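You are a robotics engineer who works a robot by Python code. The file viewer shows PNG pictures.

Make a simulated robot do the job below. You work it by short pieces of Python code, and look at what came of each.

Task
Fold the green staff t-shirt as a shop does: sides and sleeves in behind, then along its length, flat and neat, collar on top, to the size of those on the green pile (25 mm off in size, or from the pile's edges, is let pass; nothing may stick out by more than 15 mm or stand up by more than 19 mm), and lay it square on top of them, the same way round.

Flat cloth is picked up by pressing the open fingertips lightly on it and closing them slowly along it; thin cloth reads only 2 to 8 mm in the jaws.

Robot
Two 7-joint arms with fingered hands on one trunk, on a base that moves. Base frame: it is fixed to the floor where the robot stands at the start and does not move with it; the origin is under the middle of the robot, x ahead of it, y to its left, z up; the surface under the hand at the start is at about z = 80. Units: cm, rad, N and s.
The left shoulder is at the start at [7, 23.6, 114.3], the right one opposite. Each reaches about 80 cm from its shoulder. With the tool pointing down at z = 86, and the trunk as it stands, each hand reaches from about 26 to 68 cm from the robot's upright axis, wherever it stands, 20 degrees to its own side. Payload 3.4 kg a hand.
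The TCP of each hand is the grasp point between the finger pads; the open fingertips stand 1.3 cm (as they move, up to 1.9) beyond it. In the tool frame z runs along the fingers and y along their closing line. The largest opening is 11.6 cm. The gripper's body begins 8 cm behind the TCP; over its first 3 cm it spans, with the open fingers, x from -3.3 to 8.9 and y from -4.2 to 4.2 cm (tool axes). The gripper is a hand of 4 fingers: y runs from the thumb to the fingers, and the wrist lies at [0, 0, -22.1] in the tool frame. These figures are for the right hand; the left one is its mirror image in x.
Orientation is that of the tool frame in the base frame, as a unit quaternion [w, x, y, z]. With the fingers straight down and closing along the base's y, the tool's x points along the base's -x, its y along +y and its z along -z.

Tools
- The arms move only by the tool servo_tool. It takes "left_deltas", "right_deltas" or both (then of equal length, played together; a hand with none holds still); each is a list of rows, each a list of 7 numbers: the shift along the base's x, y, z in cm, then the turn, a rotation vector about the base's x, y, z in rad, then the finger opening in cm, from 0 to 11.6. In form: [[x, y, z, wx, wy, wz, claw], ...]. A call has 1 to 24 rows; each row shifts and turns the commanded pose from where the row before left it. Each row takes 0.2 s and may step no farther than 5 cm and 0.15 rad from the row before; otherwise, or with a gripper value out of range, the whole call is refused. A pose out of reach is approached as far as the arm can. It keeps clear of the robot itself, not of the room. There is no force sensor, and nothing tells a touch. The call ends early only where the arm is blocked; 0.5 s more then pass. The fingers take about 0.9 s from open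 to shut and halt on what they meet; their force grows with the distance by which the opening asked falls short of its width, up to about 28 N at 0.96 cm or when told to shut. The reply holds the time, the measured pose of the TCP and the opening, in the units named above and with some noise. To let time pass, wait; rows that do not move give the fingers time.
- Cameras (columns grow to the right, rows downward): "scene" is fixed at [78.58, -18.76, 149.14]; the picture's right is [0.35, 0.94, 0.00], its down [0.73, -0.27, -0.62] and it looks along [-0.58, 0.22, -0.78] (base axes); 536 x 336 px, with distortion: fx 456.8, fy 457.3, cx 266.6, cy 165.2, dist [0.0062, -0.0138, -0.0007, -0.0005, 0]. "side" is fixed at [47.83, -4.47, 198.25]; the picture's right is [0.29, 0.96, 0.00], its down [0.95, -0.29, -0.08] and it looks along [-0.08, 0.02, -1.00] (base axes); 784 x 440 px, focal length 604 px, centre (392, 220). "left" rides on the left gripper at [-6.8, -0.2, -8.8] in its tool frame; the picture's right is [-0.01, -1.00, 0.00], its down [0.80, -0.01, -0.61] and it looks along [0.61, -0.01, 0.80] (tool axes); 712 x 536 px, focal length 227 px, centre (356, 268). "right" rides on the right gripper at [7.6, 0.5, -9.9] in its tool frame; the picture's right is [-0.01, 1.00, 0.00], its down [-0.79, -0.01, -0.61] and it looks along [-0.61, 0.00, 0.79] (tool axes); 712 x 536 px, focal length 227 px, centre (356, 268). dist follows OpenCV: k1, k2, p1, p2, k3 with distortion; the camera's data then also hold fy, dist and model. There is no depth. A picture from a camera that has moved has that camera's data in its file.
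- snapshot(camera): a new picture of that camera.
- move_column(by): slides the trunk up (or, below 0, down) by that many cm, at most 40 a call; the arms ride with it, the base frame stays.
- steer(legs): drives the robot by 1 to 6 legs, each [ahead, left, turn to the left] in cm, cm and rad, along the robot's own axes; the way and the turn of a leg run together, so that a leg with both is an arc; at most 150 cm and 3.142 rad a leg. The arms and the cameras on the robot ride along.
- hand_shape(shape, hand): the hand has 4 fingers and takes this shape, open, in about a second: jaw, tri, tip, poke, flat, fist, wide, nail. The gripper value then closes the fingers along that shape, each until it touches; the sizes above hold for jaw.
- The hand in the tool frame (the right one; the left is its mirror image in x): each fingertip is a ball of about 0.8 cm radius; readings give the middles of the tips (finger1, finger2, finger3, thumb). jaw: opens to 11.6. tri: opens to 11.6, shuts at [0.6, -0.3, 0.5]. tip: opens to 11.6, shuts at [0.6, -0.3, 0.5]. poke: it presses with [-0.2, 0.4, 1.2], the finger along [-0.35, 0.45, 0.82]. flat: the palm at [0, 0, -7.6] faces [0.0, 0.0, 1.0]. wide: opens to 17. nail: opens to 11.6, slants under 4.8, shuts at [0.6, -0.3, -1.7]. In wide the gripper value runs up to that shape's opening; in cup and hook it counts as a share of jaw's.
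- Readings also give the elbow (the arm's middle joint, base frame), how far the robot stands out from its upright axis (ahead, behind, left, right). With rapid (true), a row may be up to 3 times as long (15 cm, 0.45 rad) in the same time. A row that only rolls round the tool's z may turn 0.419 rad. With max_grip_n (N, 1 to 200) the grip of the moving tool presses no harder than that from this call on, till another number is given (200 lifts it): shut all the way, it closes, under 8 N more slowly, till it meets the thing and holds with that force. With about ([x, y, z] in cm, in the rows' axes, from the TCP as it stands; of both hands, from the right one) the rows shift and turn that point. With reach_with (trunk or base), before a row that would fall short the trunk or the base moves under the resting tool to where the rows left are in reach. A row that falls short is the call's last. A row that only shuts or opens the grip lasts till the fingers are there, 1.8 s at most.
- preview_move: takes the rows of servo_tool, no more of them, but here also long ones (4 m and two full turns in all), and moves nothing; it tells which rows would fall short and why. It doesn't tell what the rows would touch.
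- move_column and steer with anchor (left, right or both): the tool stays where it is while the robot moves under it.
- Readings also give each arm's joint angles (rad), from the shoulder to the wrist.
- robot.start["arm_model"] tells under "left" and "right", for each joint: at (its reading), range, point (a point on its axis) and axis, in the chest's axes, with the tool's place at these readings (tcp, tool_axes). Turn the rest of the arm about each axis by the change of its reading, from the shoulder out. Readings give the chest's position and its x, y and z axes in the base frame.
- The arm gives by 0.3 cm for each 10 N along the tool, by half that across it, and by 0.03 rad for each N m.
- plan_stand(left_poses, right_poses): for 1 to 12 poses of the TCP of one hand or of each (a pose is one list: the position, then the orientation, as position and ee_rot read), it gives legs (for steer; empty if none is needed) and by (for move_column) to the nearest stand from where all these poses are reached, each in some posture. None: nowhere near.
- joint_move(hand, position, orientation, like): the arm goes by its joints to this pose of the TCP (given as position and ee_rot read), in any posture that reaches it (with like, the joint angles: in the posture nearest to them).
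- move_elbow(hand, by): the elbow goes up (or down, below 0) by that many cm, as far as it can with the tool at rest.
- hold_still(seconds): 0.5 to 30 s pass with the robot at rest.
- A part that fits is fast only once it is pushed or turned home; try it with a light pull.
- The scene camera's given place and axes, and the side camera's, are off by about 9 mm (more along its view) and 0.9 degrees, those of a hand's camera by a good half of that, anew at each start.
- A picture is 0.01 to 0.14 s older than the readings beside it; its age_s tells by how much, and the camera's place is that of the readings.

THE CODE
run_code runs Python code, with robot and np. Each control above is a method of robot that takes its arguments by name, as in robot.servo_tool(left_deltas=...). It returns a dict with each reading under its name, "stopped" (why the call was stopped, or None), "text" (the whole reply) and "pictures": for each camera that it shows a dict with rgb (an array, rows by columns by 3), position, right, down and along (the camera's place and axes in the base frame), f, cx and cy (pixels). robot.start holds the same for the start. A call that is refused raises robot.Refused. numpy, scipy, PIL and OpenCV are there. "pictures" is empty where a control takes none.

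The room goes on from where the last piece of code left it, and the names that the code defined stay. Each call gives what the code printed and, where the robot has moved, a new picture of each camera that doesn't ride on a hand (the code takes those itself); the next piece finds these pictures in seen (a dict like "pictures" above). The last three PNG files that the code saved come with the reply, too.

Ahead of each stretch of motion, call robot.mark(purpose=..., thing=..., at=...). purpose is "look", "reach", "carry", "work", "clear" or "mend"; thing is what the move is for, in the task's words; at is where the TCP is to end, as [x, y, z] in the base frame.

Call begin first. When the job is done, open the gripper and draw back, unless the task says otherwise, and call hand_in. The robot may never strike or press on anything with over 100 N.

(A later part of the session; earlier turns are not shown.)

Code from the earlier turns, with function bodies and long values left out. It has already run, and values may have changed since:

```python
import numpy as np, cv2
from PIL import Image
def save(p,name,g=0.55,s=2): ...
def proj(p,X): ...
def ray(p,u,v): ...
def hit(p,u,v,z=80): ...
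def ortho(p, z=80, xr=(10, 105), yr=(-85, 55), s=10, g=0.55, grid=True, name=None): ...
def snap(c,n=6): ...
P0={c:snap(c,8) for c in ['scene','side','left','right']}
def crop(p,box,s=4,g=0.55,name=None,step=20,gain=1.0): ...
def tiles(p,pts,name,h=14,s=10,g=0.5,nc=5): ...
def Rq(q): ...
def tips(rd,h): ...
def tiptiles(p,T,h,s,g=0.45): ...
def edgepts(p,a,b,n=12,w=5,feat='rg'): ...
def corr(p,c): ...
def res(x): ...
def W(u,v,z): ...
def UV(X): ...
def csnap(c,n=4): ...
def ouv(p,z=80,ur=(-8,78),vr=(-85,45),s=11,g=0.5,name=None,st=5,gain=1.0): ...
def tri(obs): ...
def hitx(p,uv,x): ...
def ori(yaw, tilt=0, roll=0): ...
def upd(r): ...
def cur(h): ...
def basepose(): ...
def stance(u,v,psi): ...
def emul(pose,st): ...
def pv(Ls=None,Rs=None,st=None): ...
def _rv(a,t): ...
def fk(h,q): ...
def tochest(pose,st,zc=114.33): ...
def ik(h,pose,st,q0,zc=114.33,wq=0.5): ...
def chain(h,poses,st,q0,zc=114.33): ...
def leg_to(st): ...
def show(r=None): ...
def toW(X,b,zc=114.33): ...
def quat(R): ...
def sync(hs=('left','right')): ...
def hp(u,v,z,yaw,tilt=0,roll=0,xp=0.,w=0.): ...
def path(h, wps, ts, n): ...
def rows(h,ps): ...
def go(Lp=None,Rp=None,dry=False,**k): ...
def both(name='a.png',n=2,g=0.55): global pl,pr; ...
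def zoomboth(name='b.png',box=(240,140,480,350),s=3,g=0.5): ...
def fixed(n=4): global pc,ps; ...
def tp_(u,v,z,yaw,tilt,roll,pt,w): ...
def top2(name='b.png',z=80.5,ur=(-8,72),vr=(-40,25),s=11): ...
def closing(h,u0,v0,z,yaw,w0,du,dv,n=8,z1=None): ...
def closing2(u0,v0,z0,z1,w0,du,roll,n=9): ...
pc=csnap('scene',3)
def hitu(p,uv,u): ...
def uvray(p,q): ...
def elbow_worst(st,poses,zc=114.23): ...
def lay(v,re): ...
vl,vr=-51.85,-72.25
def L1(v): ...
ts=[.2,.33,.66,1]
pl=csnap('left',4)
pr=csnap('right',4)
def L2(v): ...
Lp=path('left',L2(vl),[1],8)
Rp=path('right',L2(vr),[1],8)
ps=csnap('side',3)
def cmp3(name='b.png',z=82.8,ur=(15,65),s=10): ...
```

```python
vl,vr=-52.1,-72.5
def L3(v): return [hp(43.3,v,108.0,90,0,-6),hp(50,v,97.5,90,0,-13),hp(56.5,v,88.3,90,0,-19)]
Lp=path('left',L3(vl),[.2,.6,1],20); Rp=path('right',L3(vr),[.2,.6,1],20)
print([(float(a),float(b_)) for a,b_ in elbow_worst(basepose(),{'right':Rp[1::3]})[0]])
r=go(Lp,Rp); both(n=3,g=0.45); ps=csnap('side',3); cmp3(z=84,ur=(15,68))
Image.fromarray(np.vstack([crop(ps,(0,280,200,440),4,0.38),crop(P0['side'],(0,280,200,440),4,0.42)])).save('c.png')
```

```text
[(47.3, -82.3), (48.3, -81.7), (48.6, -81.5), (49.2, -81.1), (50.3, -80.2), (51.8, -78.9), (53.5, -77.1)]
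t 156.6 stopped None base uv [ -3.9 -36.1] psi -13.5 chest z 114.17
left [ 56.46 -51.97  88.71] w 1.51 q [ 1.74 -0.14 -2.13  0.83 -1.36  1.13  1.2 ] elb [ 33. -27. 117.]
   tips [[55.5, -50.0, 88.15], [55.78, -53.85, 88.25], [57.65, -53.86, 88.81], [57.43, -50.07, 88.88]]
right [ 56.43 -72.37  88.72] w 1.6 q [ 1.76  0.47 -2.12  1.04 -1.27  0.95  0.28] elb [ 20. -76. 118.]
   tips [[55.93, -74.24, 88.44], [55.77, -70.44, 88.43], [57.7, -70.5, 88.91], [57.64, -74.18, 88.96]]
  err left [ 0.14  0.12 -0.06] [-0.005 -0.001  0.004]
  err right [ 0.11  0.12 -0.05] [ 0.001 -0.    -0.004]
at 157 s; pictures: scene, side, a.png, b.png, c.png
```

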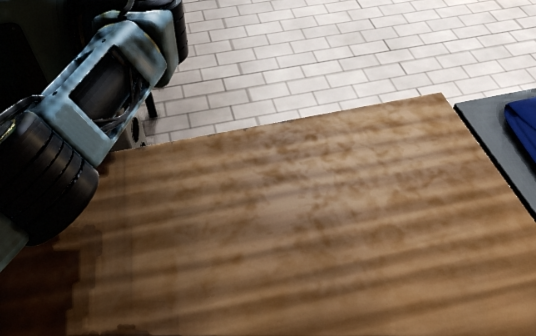

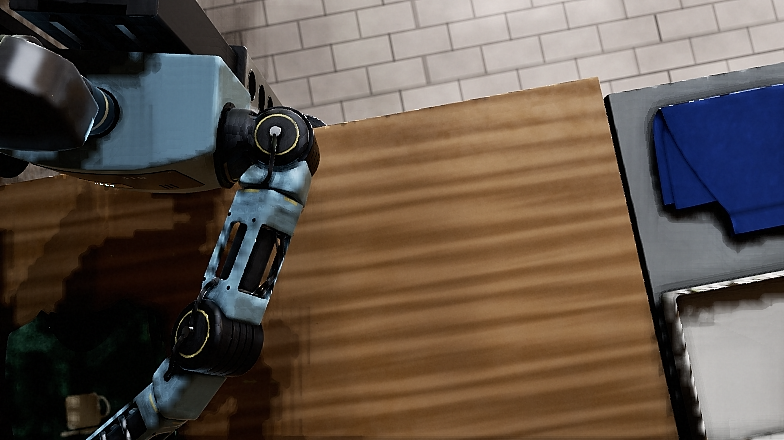

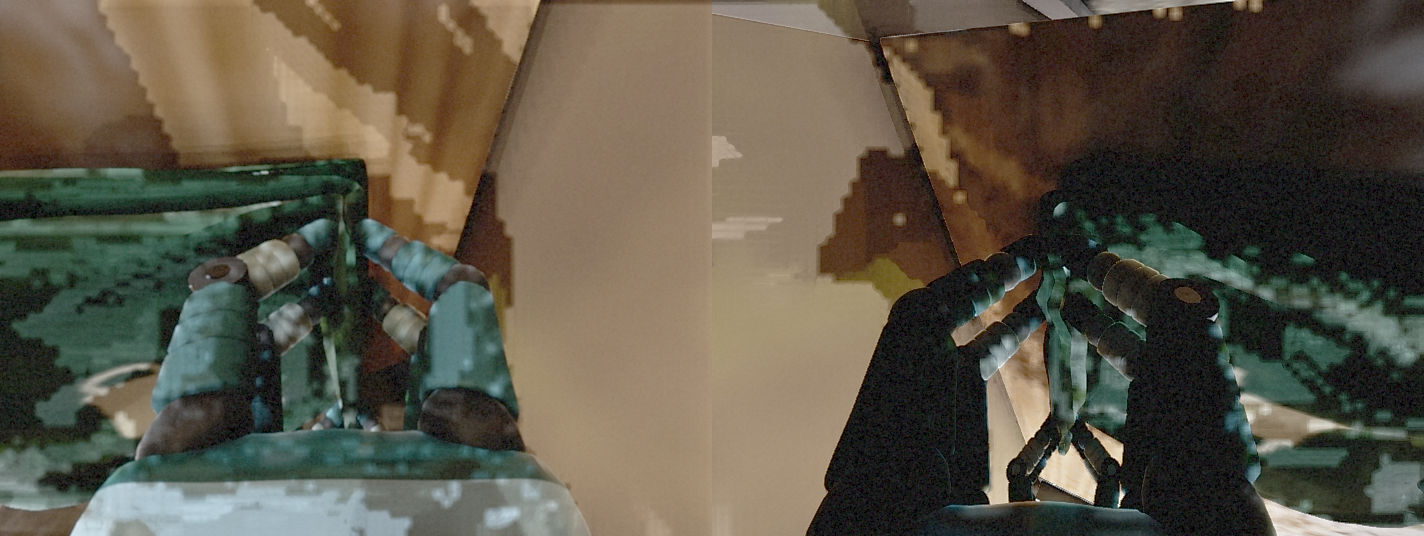

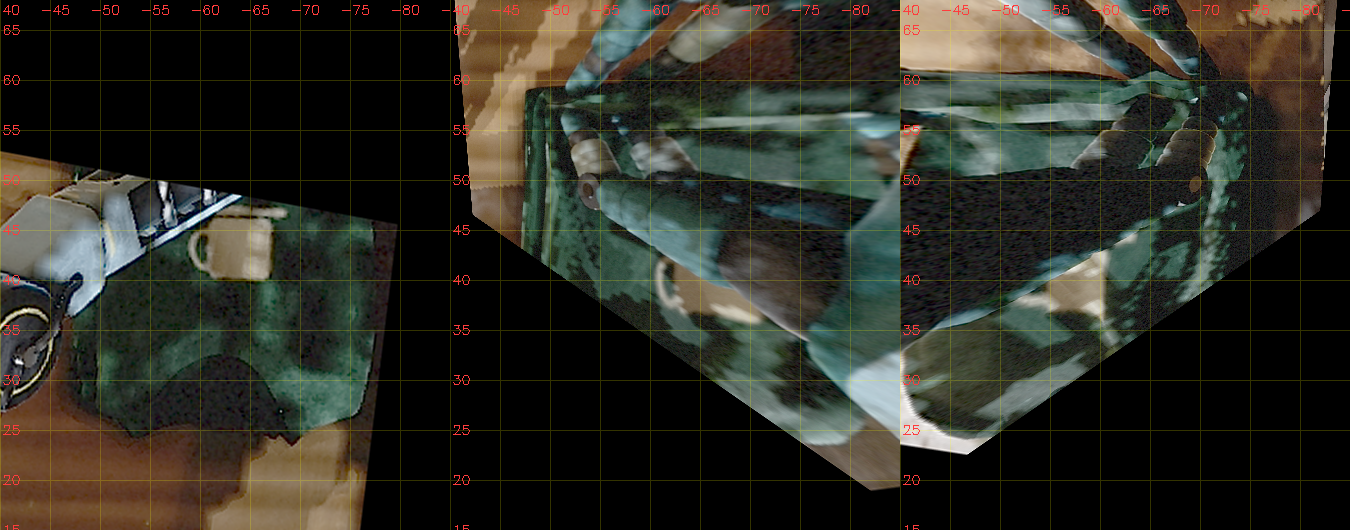

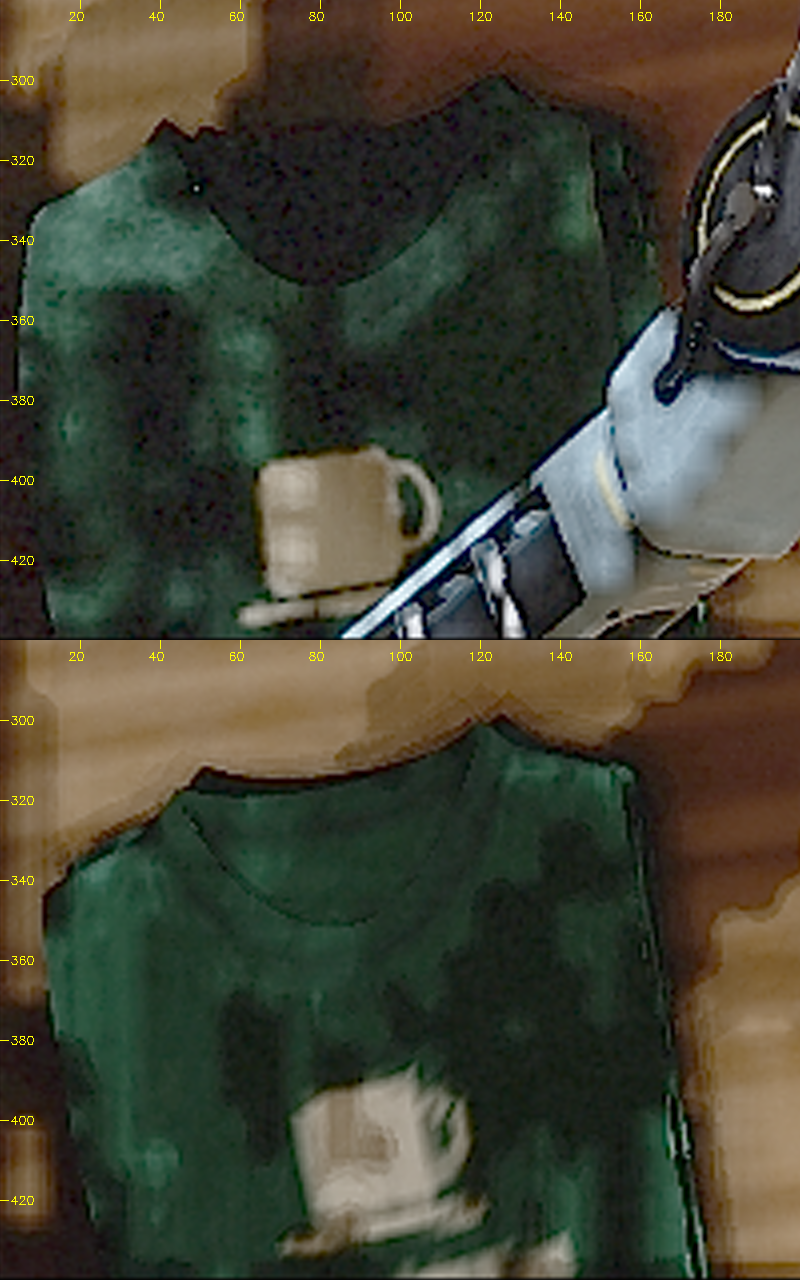

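```python
pl=csnap('left',4); pr=csnap('right',4); ps=csnap('side',4)
crop(pl,(0,140,380,536),3,0.42,'a.png'); crop(pr,(330,140,712,536),3,0.36,'b.png')
print(UV(pl['position']),UV(pr['position']))
for z in (84,85,86,87): print(z,[UV(hit(ps,*q,z)).round(1).tolist() for q in [(65.5,395.5),(95,392)]])
```

```text
[ 53.55447926 -44.32941875  97.90487917] [ 53.32154898 -79.90590455  96.61411369]
84 [[40.0, -66.7, 84.0], [40.3, -61.2, 84.0]]
85 [[39.9, -66.1, 85.0], [40.2, -60.7, 85.0]]
86 [[39.8, -65.5, 86.0], [40.1, -60.1, 86.0]]
87 [[39.7, -65.0, 87.0], [40.0, -59.6, 87.0]]
at 157 s; pictures: a.png, b.png
```

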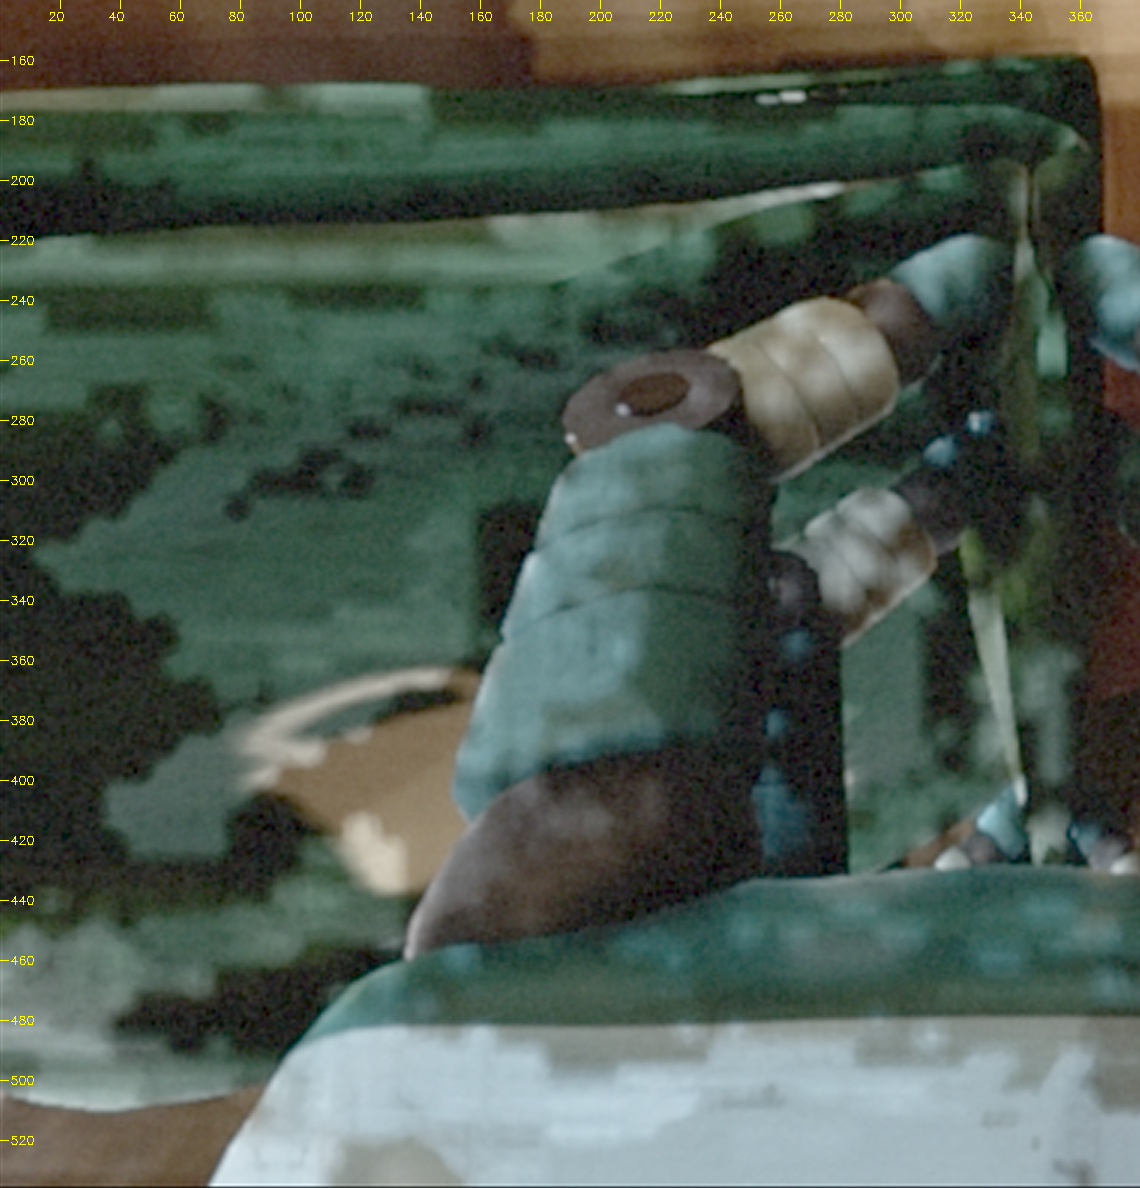

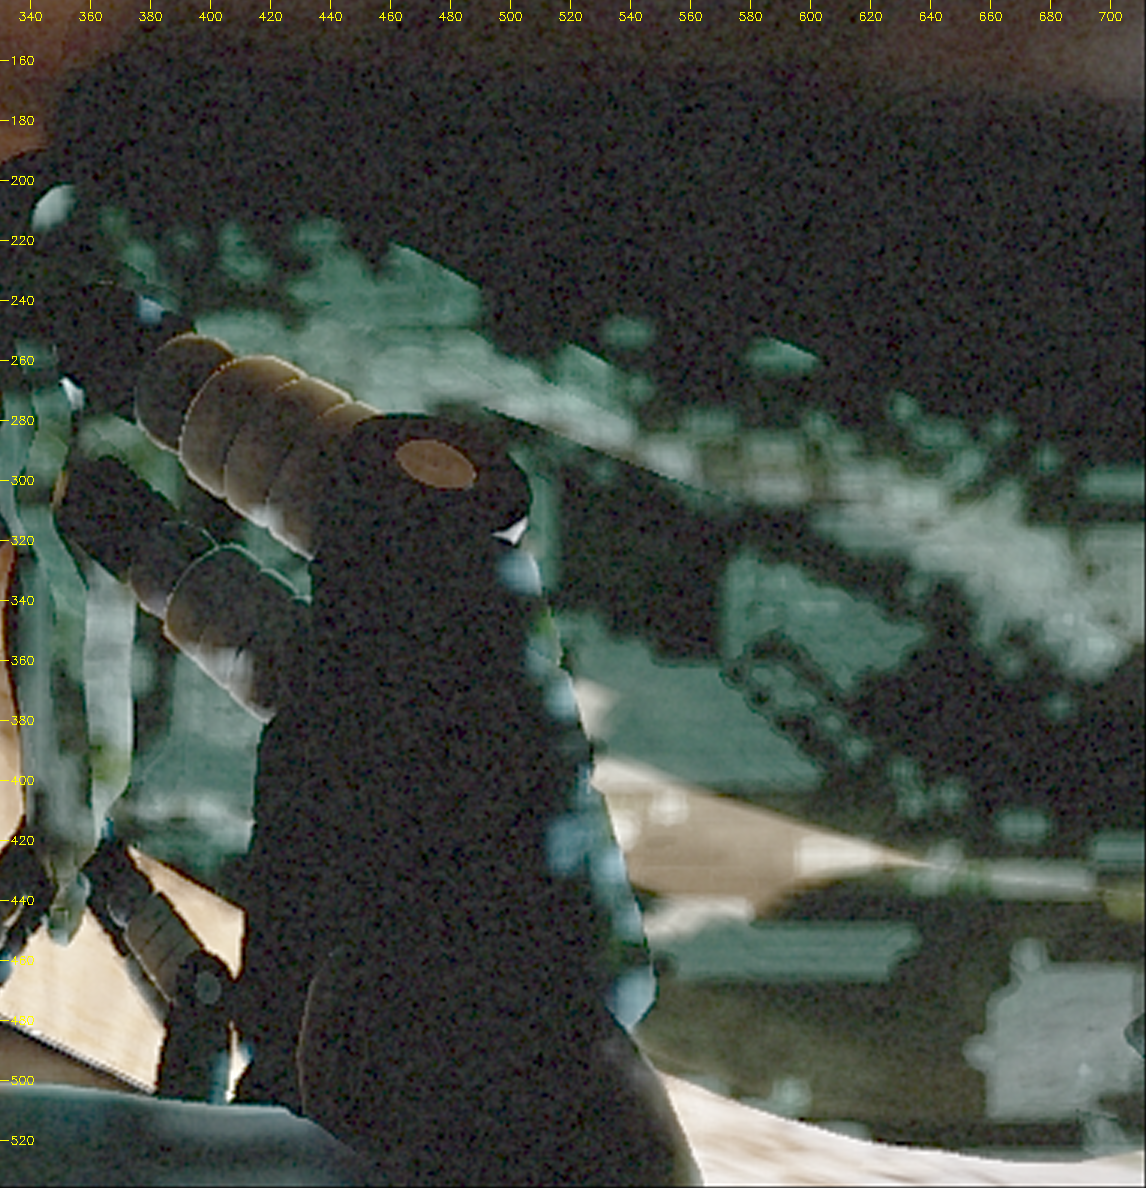

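```python
print(UV(tri([(ps,(65.5,395.5)),(pl,(122,437)),(pr,(640,428))])[0]).round(1),tri([(ps,(65.5,395.5)),(pl,(122,437)),(pr,(640,428))])[1])
print(UV(tri([(ps,(95,392)),(pl,(82,402))])[0]).round(1))
def L4(v): return [hp(57.6,v,85.6,90,0,-18)]
Lp=path('left',L4(vl),[1],5); Rp=path('right',L4(vr),[1],5)
r=go(Lp,Rp); both(n=3,g=0.42); ps=csnap('side',3); cmp3(z=84.5,ur=(15,68))
```

```text
[ 39.6 -64.8  87. ] [0.19, 0.23, 0.22]
[ 40.  -59.6  86.9]
t 158.3 stopped None base uv [ -3.9 -36.1] psi -13.5 chest z 114.18
left [ 57.5  -51.93  86.28] w 1.51 q [ 1.64 -0.2  -2.13  0.65 -1.36  1.13  1.09] elb [ 32. -28. 114.]
   tips [[56.56, -49.95, 85.73], [56.8, -53.81, 85.82], [58.67, -53.84, 86.36], [58.49, -50.04, 86.45]]
right [ 57.48 -72.32  86.33] w 1.62 q [ 1.67  0.39 -2.09  0.88 -1.25  0.95  0.21] elb [ 21. -74. 115.]
   tips [[56.98, -74.2, 86.07], [56.82, -70.4, 86.04], [58.75, -70.45, 86.5], [58.69, -74.13, 86.57]]
  err left [0.07 0.16 0.2 ] [-0.003 -0.009 -0.007]
  err right [0.05 0.18 0.25] [-0.006 -0.006 -0.003]
at 159 s; pictures: scene, side, a.png, b.png
```

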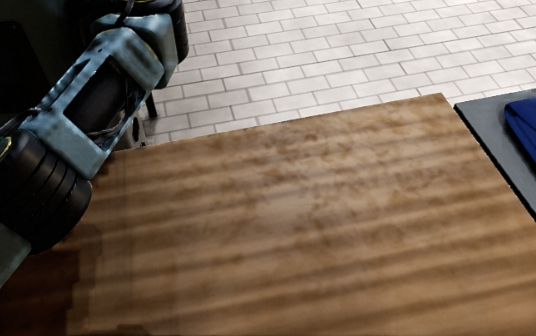

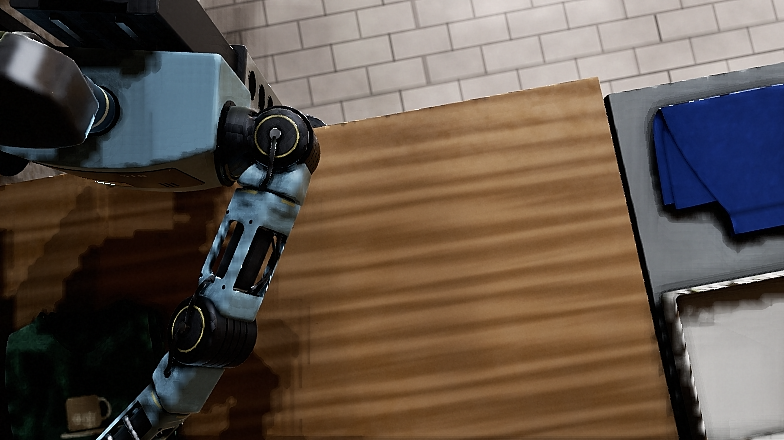

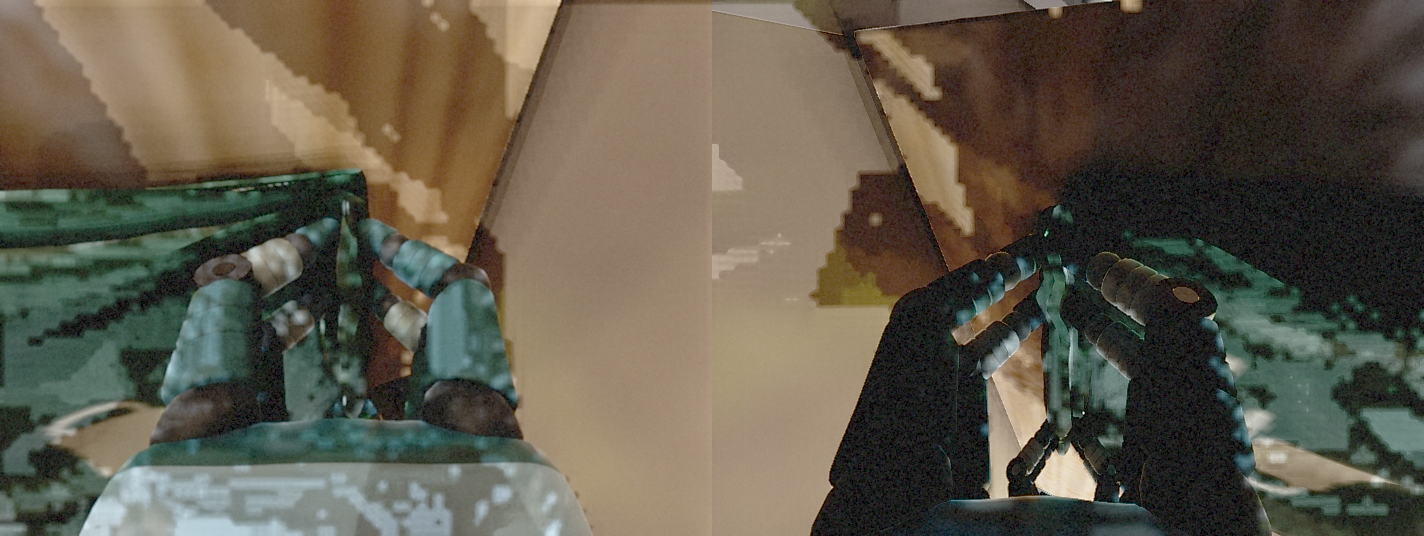

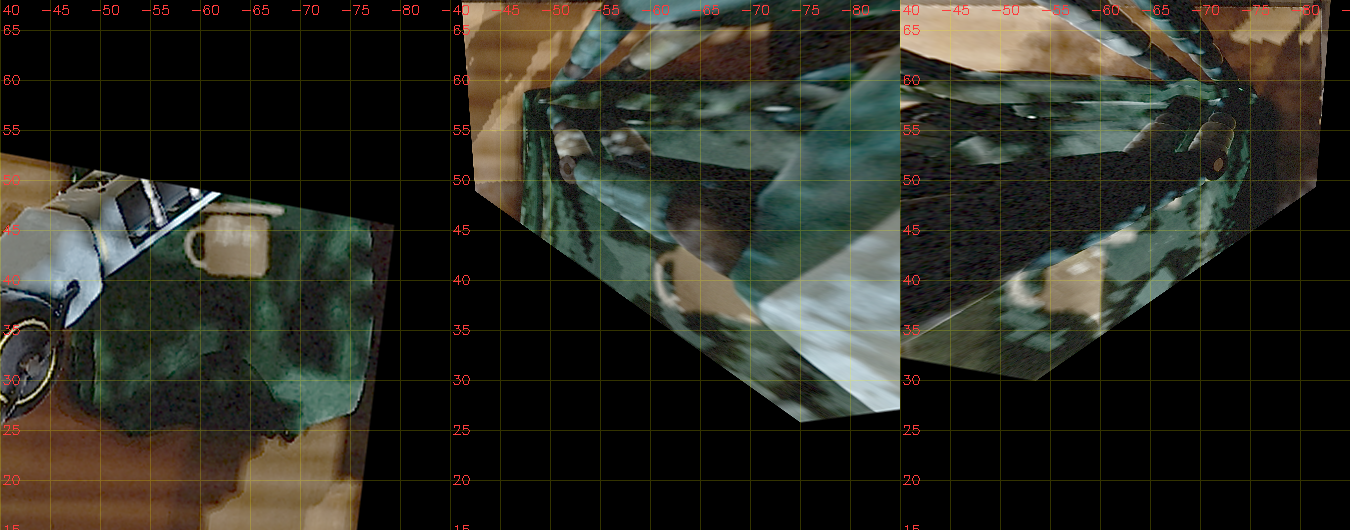

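```python
def L5(v,v2): return [hp(57.7,v,86.1,90,0,-18,w=0),hp(59.0,v,86.7,90,0,-21,w=3.4),hp(59.0,v,89.5,90,0,-23,w=4),hp(46,v2,99,90,0,-8,w=5)]
ts=[.1,.4,.55,1]
Lp=path('left',L5(vl,-50),ts,16); Rp=path('right',L5(vr,-72),ts,16)
print([(float(a),float(b_)) for a,b_ in elbow_worst(basepose(),{'right':Rp[1::2]})[0]])
robot.mark(purpose='clear',thing='folded green t-shirt on the pile',at=Lp[-1][0].round(1).tolist())
r=go(Lp,Rp); both(n=4,g=0.42); ps=csnap('side',4); cmp3(z=85,ur=(15,68))
```

```text
[(55.2, -74.9), (55.4, -74.6), (55.5, -74.5), (54.8, -75.5), (54.8, -75.5), (53.8, -76.7), (51.3, -79.2), (47.6, -81.9)]
t 162.3 stopped None base uv [ -3.9 -36.1] psi -13.5 chest z 114.32
left [ 46.06 -49.8   99.51] w 4.9 q [ 2.02  0.08 -1.95  1.3  -1.19  1.36  1.35] elb [ 33. -21. 125.]
   tips [[42.94, -47.89, 98.64], [42.89, -51.69, 98.52], [49.45, -51.73, 99.5], [49.26, -47.86, 99.51]]
right [ 46.05 -71.88  99.48] w 4.92 q [ 2.1   0.7  -2.12  1.45 -1.21  1.3   0.39] elb [ 13. -80. 124.]
   tips [[42.85, -73.73, 98.52], [42.82, -69.94, 98.46], [49.39, -70.01, 99.47], [49.26, -73.68, 99.44]]
  err left [0.16 0.19 0.01] [ 0.001 -0.006 -0.002]
  err right [ 0.13  0.1  -0.02] [ 0.002 -0.008 -0.002]
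at 162 s; pictures: scene, side, a.png, b.png
```

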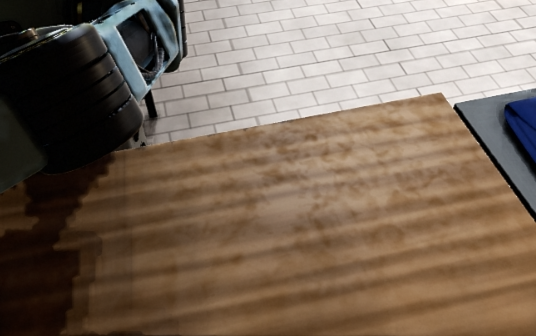

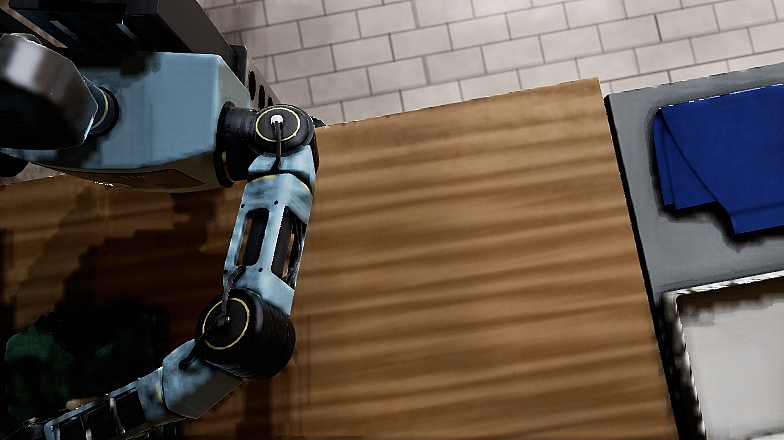

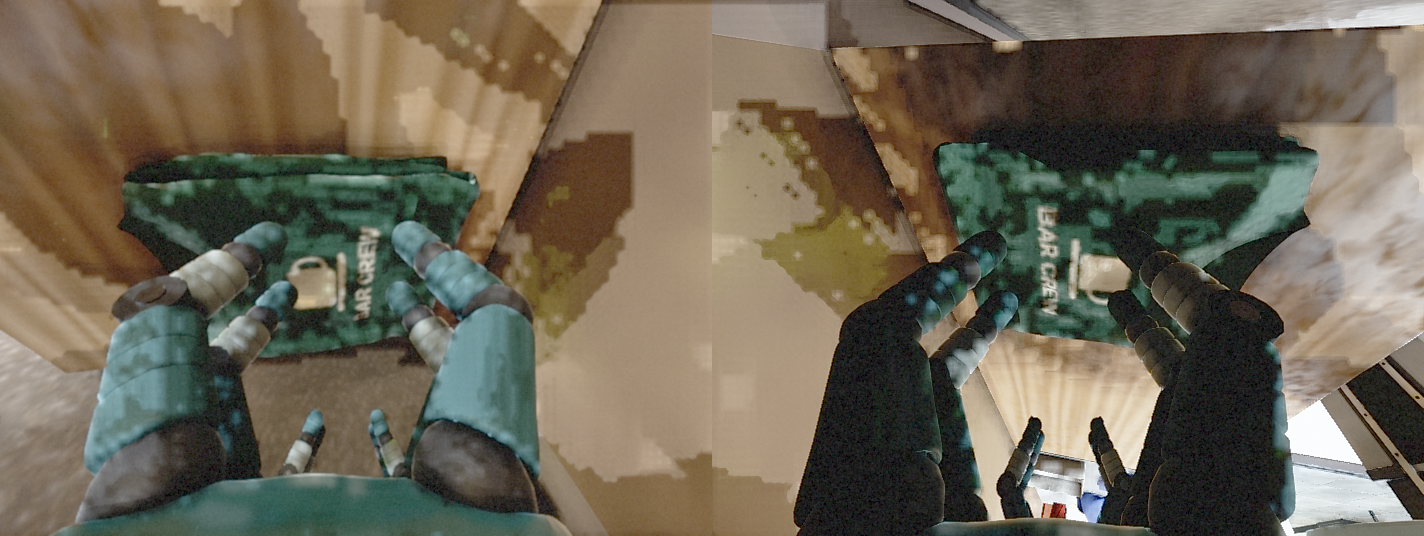

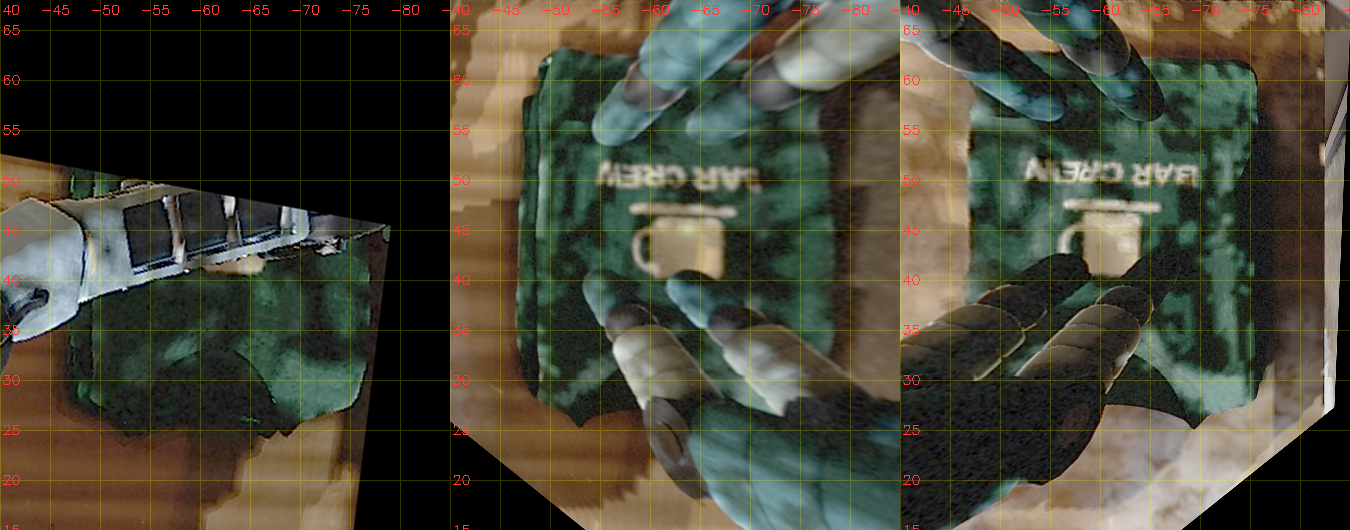

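```python
import matplotlib; matplotlib.use('Agg'); import matplotlib.pyplot as plt
pl=csnap('left',10); pr=csnap('right',10); ps=csnap('side',8)
def oraw(p,z,ur,vr,s):
    us=ur[1]-np.arange(int((ur[1]-ur[0])*s))/s; vs=vr[1]-np.arange(int((vr[1]-vr[0])*s))/s
    Vv,Uu=np.meshgrid(vs,us); uv=proj(p,W(Uu,Vv,z)).astype(np.float32)
    return cv2.remap(cv2.GaussianBlur(np.log(p['rgb'][...,1]+6).astype(np.float32),(0,0),0.7),uv[...,0],uv[...,1],cv2.INTER_LINEAR)
def sweep(p1,p2,ur=(20,66),vr=(-80,-44),s=6,zs=np.arange(80,90.1,0.2),sg=7):
    G=lambda a:cv2.GaussianBlur(a,(0,0),sg); C=[]
    for z in zs:
        a=oraw(p1,z,ur,vr,s); b_=oraw(p2,z,ur,vr,s); a=a-cv2.GaussianBlur(a,(0,0),9); b_=b_-cv2.GaussianBlur(b_,(0,0),9)
        C.append(G(a*b_)/np.sqrt(G(a*a)*G(b_*b_)+1e-6))
    C=np.array(C); return zs[C.argmax(0)],C.max(0)
def hmap(pairs,name='a.png',thr=0.6):
    fig,ax=plt.subplots(1,len(pairs),figsize=(7*len(pairs),8),squeeze=False); res_=[]
    for a_,(p1,p2) in zip(ax[0],pairs):
        Z,Cc=sweep(p1,p2); Z=np.where(Cc>thr,Z,np.nan); res_.append(Z)
        im=a_.imshow(Z,extent=(-44,-80,20,66),vmin=82,vmax=88,cmap='turbo'); a_.grid(alpha=.3)
    fig.colorbar(im,ax=ax[0].tolist()); fig.savefig(name,dpi=80,bbox_inches='tight'); plt.close(fig); return res_
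Zs=hmap([(pl,pr),(ps,pr)])
Image.fromarray(np.hstack([ouv(pl,85.5,(20,66),(-81,-43),18,g=0.42,st=2),ouv(pr,85.5,(20,66),(-81,-43),18,g=0.38,st=2)])).save('b.png')
print(UV(pl['position']),UV(pr['position']))
```

```text
Traceback (most recent call last):
  File "code70", line 2, in <module>
    import matplotlib; matplotlib.use('Agg'); import matplotlib.pyplot as plt
    ^^^^^^^^^^^^^^^^^
ModuleNotFoundError: No module named 'matplotlib'
at 162 s; pictures: none, as the robot has not moved
```

```python
pl=csnap('left',10); pr=csnap('right',10); ps=csnap('side',8)
def oraw(p,z,ur,vr,s):
    us=ur[1]-np.arange(int((ur[1]-ur[0])*s))/s; vs=vr[1]-np.arange(int((vr[1]-vr[0])*s))/s
    Vv,Uu=np.meshgrid(vs,us); uv=proj(p,W(Uu,Vv,z)).astype(np.float32)
    return cv2.remap(cv2.GaussianBlur(np.log(p['rgb'][...,1]+6).astype(np.float32),(0,0),0.7),uv[...,0],uv[...,1],cv2.INTER_LINEAR)
def sweep(p1,p2,ur=(20,66),vr=(-80,-44),s=6,zs=np.arange(80,90.1,0.2),sg=7):
    G=lambda a:cv2.GaussianBlur(a,(0,0),sg); C=[]
    for z in zs:
        a=oraw(p1,z,ur,vr,s); b_=oraw(p2,z,ur,vr,s); a=a-cv2.GaussianBlur(a,(0,0),9); b_=b_-cv2.GaussianBlur(b_,(0,0),9)
        C.append(G(a*b_)/np.sqrt(G(a*a)*G(b_*b_)+1e-6))
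    C=np.array(C); return zs[C.argmax(0)],C.max(0)
def hmap(pairs,name='a.png',thr=0.6):
    T=[];res_=[]
    for p1,p2 in pairs:
        Z,Cc=sweep(p1,p2); res_.append((Z,Cc))
        im=cv2.applyColorMap(np.clip((Z-82)/6*255,0,255).astype(np.uint8),cv2.COLORMAP_TURBO)[...,::-1].copy(); im[Cc<thr]=90
        im=cv2.resize(im,None,fx=3,fy=3,interpolation=cv2.INTER_NEAREST)
        for u in range(24,64,3):
            cv2.putText(im,str(u),(0,(66-u)*18+4),0,0.45,(255,255,255),1)
            for v in range(-76,-47,3):
                i,j=(66-u)*6,(-44-v)*6
                if Cc[i,j]>thr: cv2.putText(im,'%.1f'%(Z[i,j]-80),(j*3-12,i*3+4),0,0.42,(0,0,0),1)
        for v in range(-76,-47,3): cv2.putText(im,str(v),((-44-v)*18-14,14),0,0.42,(255,255,255),1)
        T.append(im)
    Image.fromarray(np.hstack(T)).save(name); return res_
Zs=hmap([(pl,pr),(ps,pr)])
Image.fromarray(np.hstack([ouv(pl,85.5,(20,66),(-81,-43),18,g=0.42,st=2),ouv(pr,85.5,(20,66),(-81,-43),18,g=0.38,st=2)])).save('b.png')
print(UV(pl['position']),UV(pr['position']))
```

```text
[ 45.39070774 -42.2664908  108.43921956] [ 44.56313647 -79.33645156 107.61204702]
at 162 s; pictures: a.png, b.png
```

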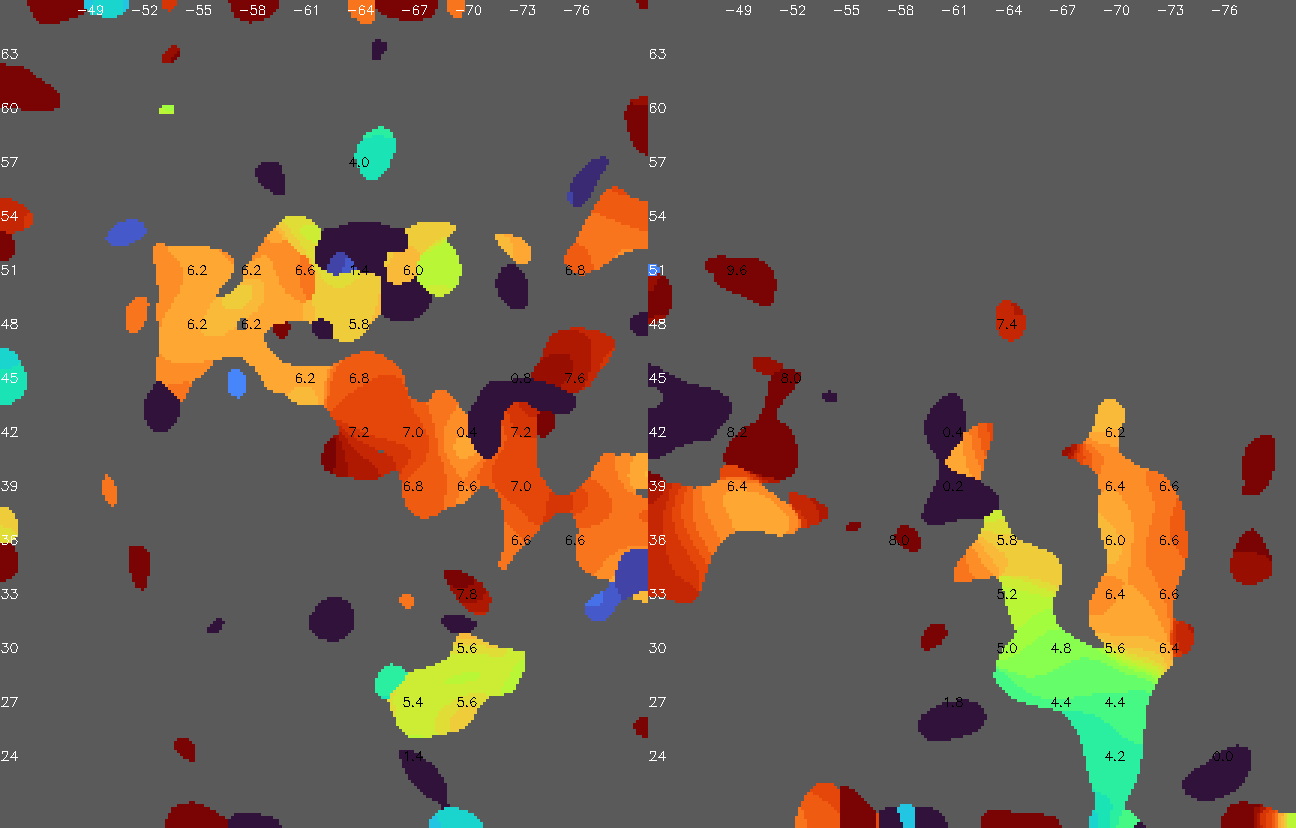

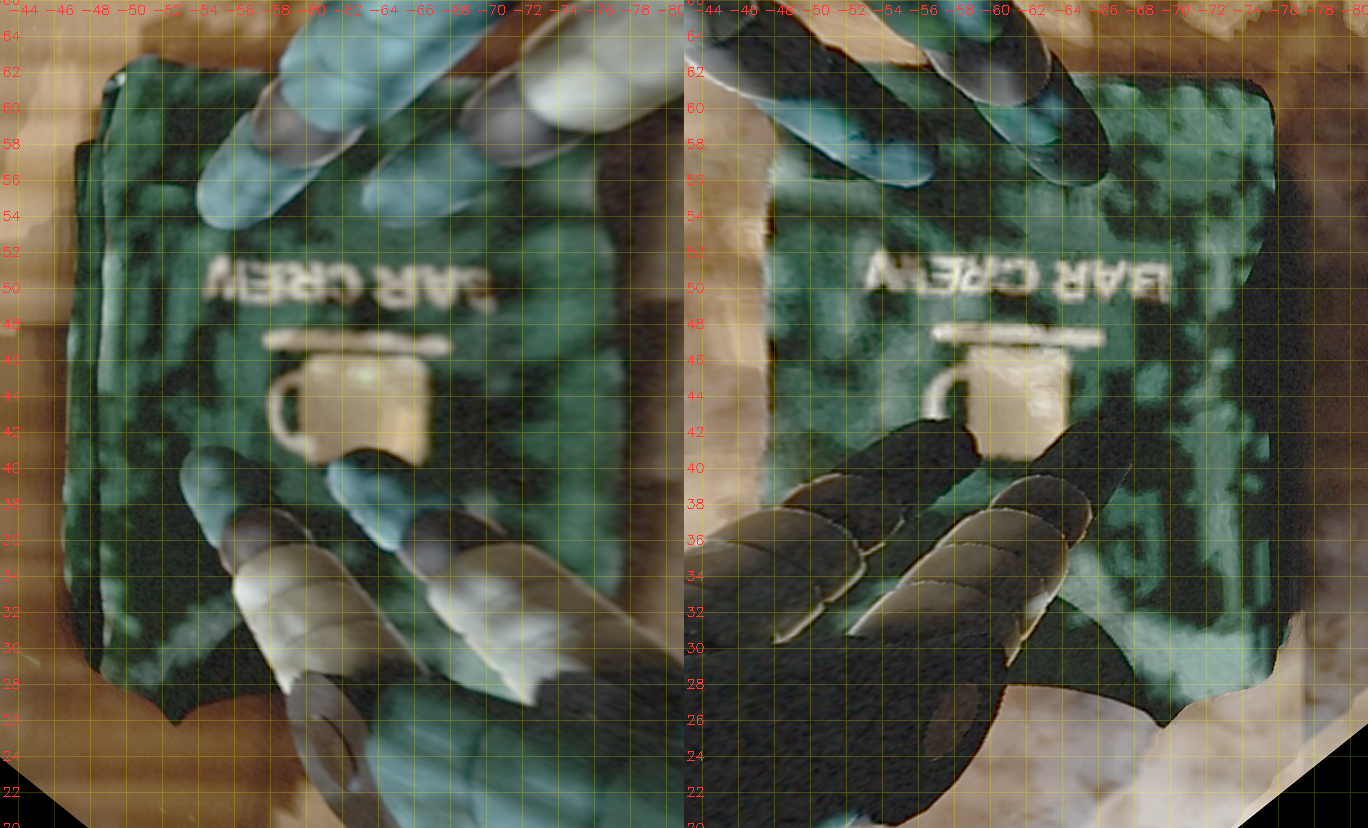

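```python
show()
```

```text
t 162.3 stopped None base uv [ -3.9 -36.1] psi -13.5 chest z 114.32
left [ 46.06 -49.8   99.51] w 4.9 q [ 2.02  0.08 -1.95  1.3  -1.19  1.36  1.35] elb [ 33. -21. 125.]
   tips [[42.94, -47.89, 98.64], [42.89, -51.69, 98.52], [49.45, -51.73, 99.5], [49.26, -47.86, 99.51]]
right [ 46.05 -71.88  99.48] w 4.92 q [ 2.1   0.7  -2.12  1.45 -1.21  1.3   0.39] elb [ 13. -80. 124.]
   tips [[42.85, -73.73, 98.52], [42.82, -69.94, 98.46], [49.39, -70.01, 99.47], [49.26, -73.68, 99.44]]
at 162 s; pictures: none, as the robot has not moved
```

```python
fixed(4); both('a.png',3)
cmp3('b.png',85,(15,68),11)
Image.fromarray(np.hstack([ (255*(pc['rgb']/255.)**0.55).astype(np.uint8)])).resize((1072,672),Image.BICUBIC).save('c.png')
```

```text
at 162 s; pictures: a.png, b.png, c.png
```

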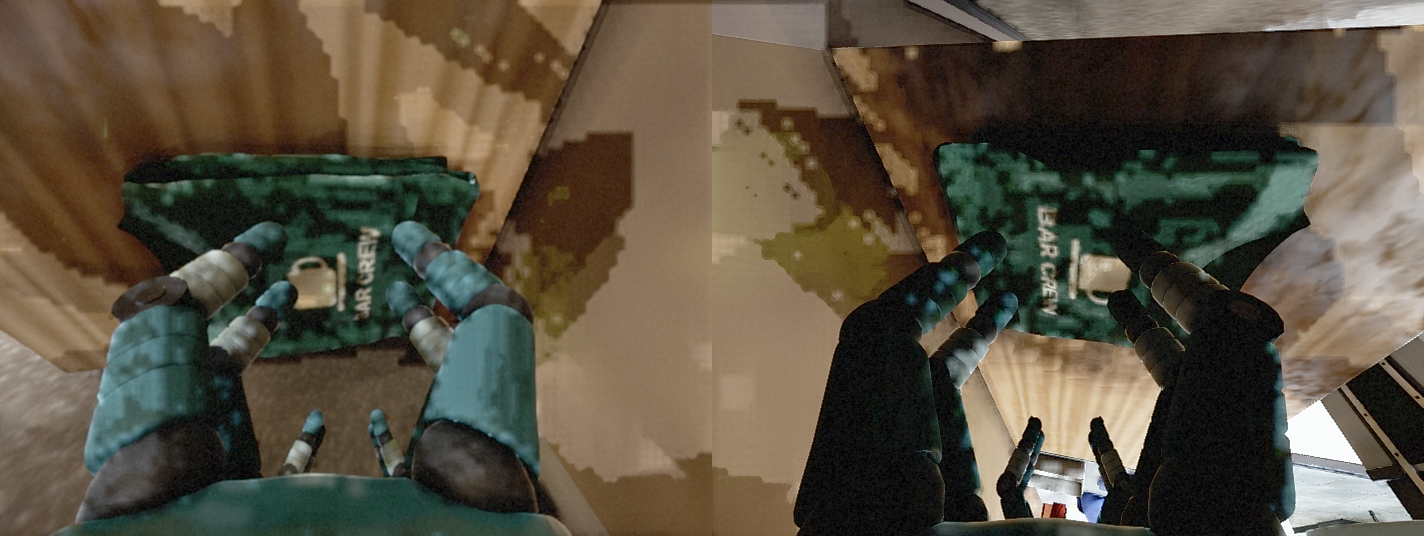

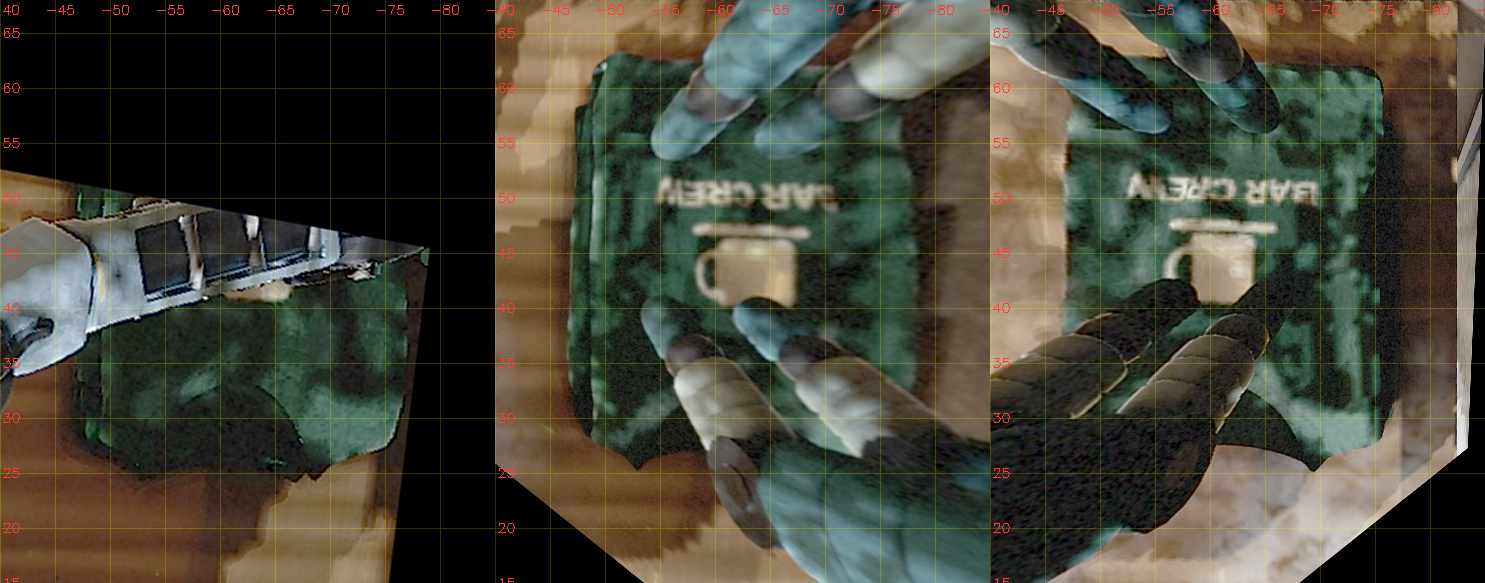

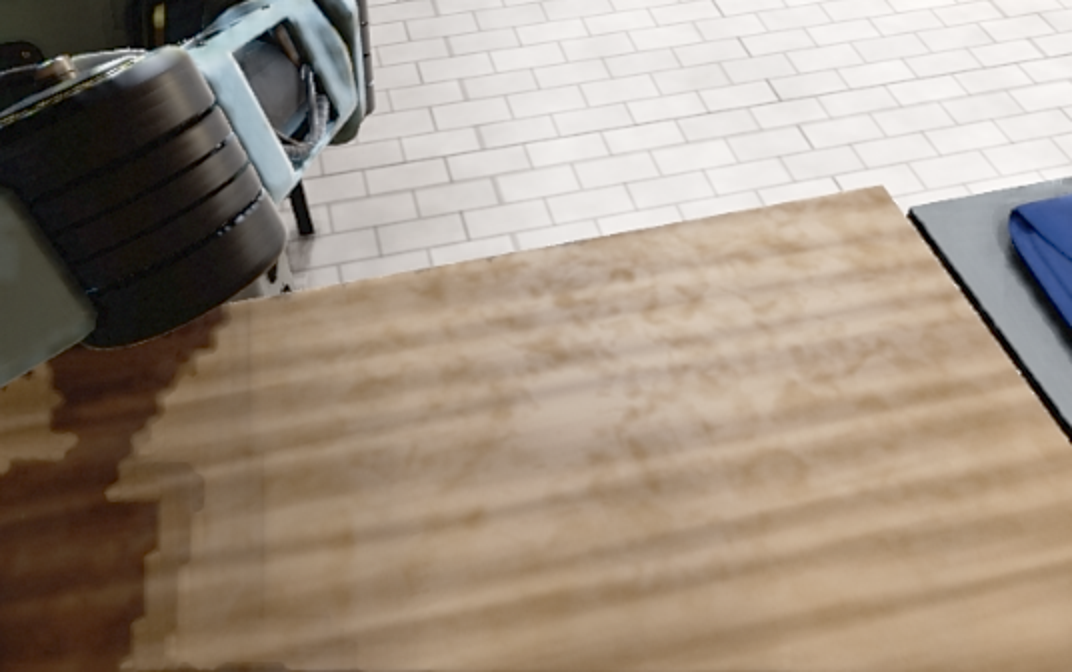

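```python
pl=csnap('left',8); pr=csnap('right',8); ps=csnap('side',8)
print(UV(pl['position']),UV(pr['position']),UV(ps['position']))
crop(pl,(105,135,495,265),4,0.45,'a.png')
crop(pr,(205,110,625,360),3.6,0.42,'b.png')
a=ouv(pl,85,(22,66),(-56,-42),24,g=0.42,st=2); b=ouv(ps,85,(22,66),(-56,-42),24,g=0.38,st=2); c=ouv(pr,85,(22,66),(-56,-42),24,g=0.42,st=2)
Image.fromarray(np.hstack([a,b,c])).save('c.png')
```

```text
[ 45.39070774 -42.2664908  108.43921956] [ 44.56313647 -79.33645156 107.61204702] [ 29.585608    -2.52700917 198.55018779]
at 162 s; pictures: a.png, b.png, c.png
```

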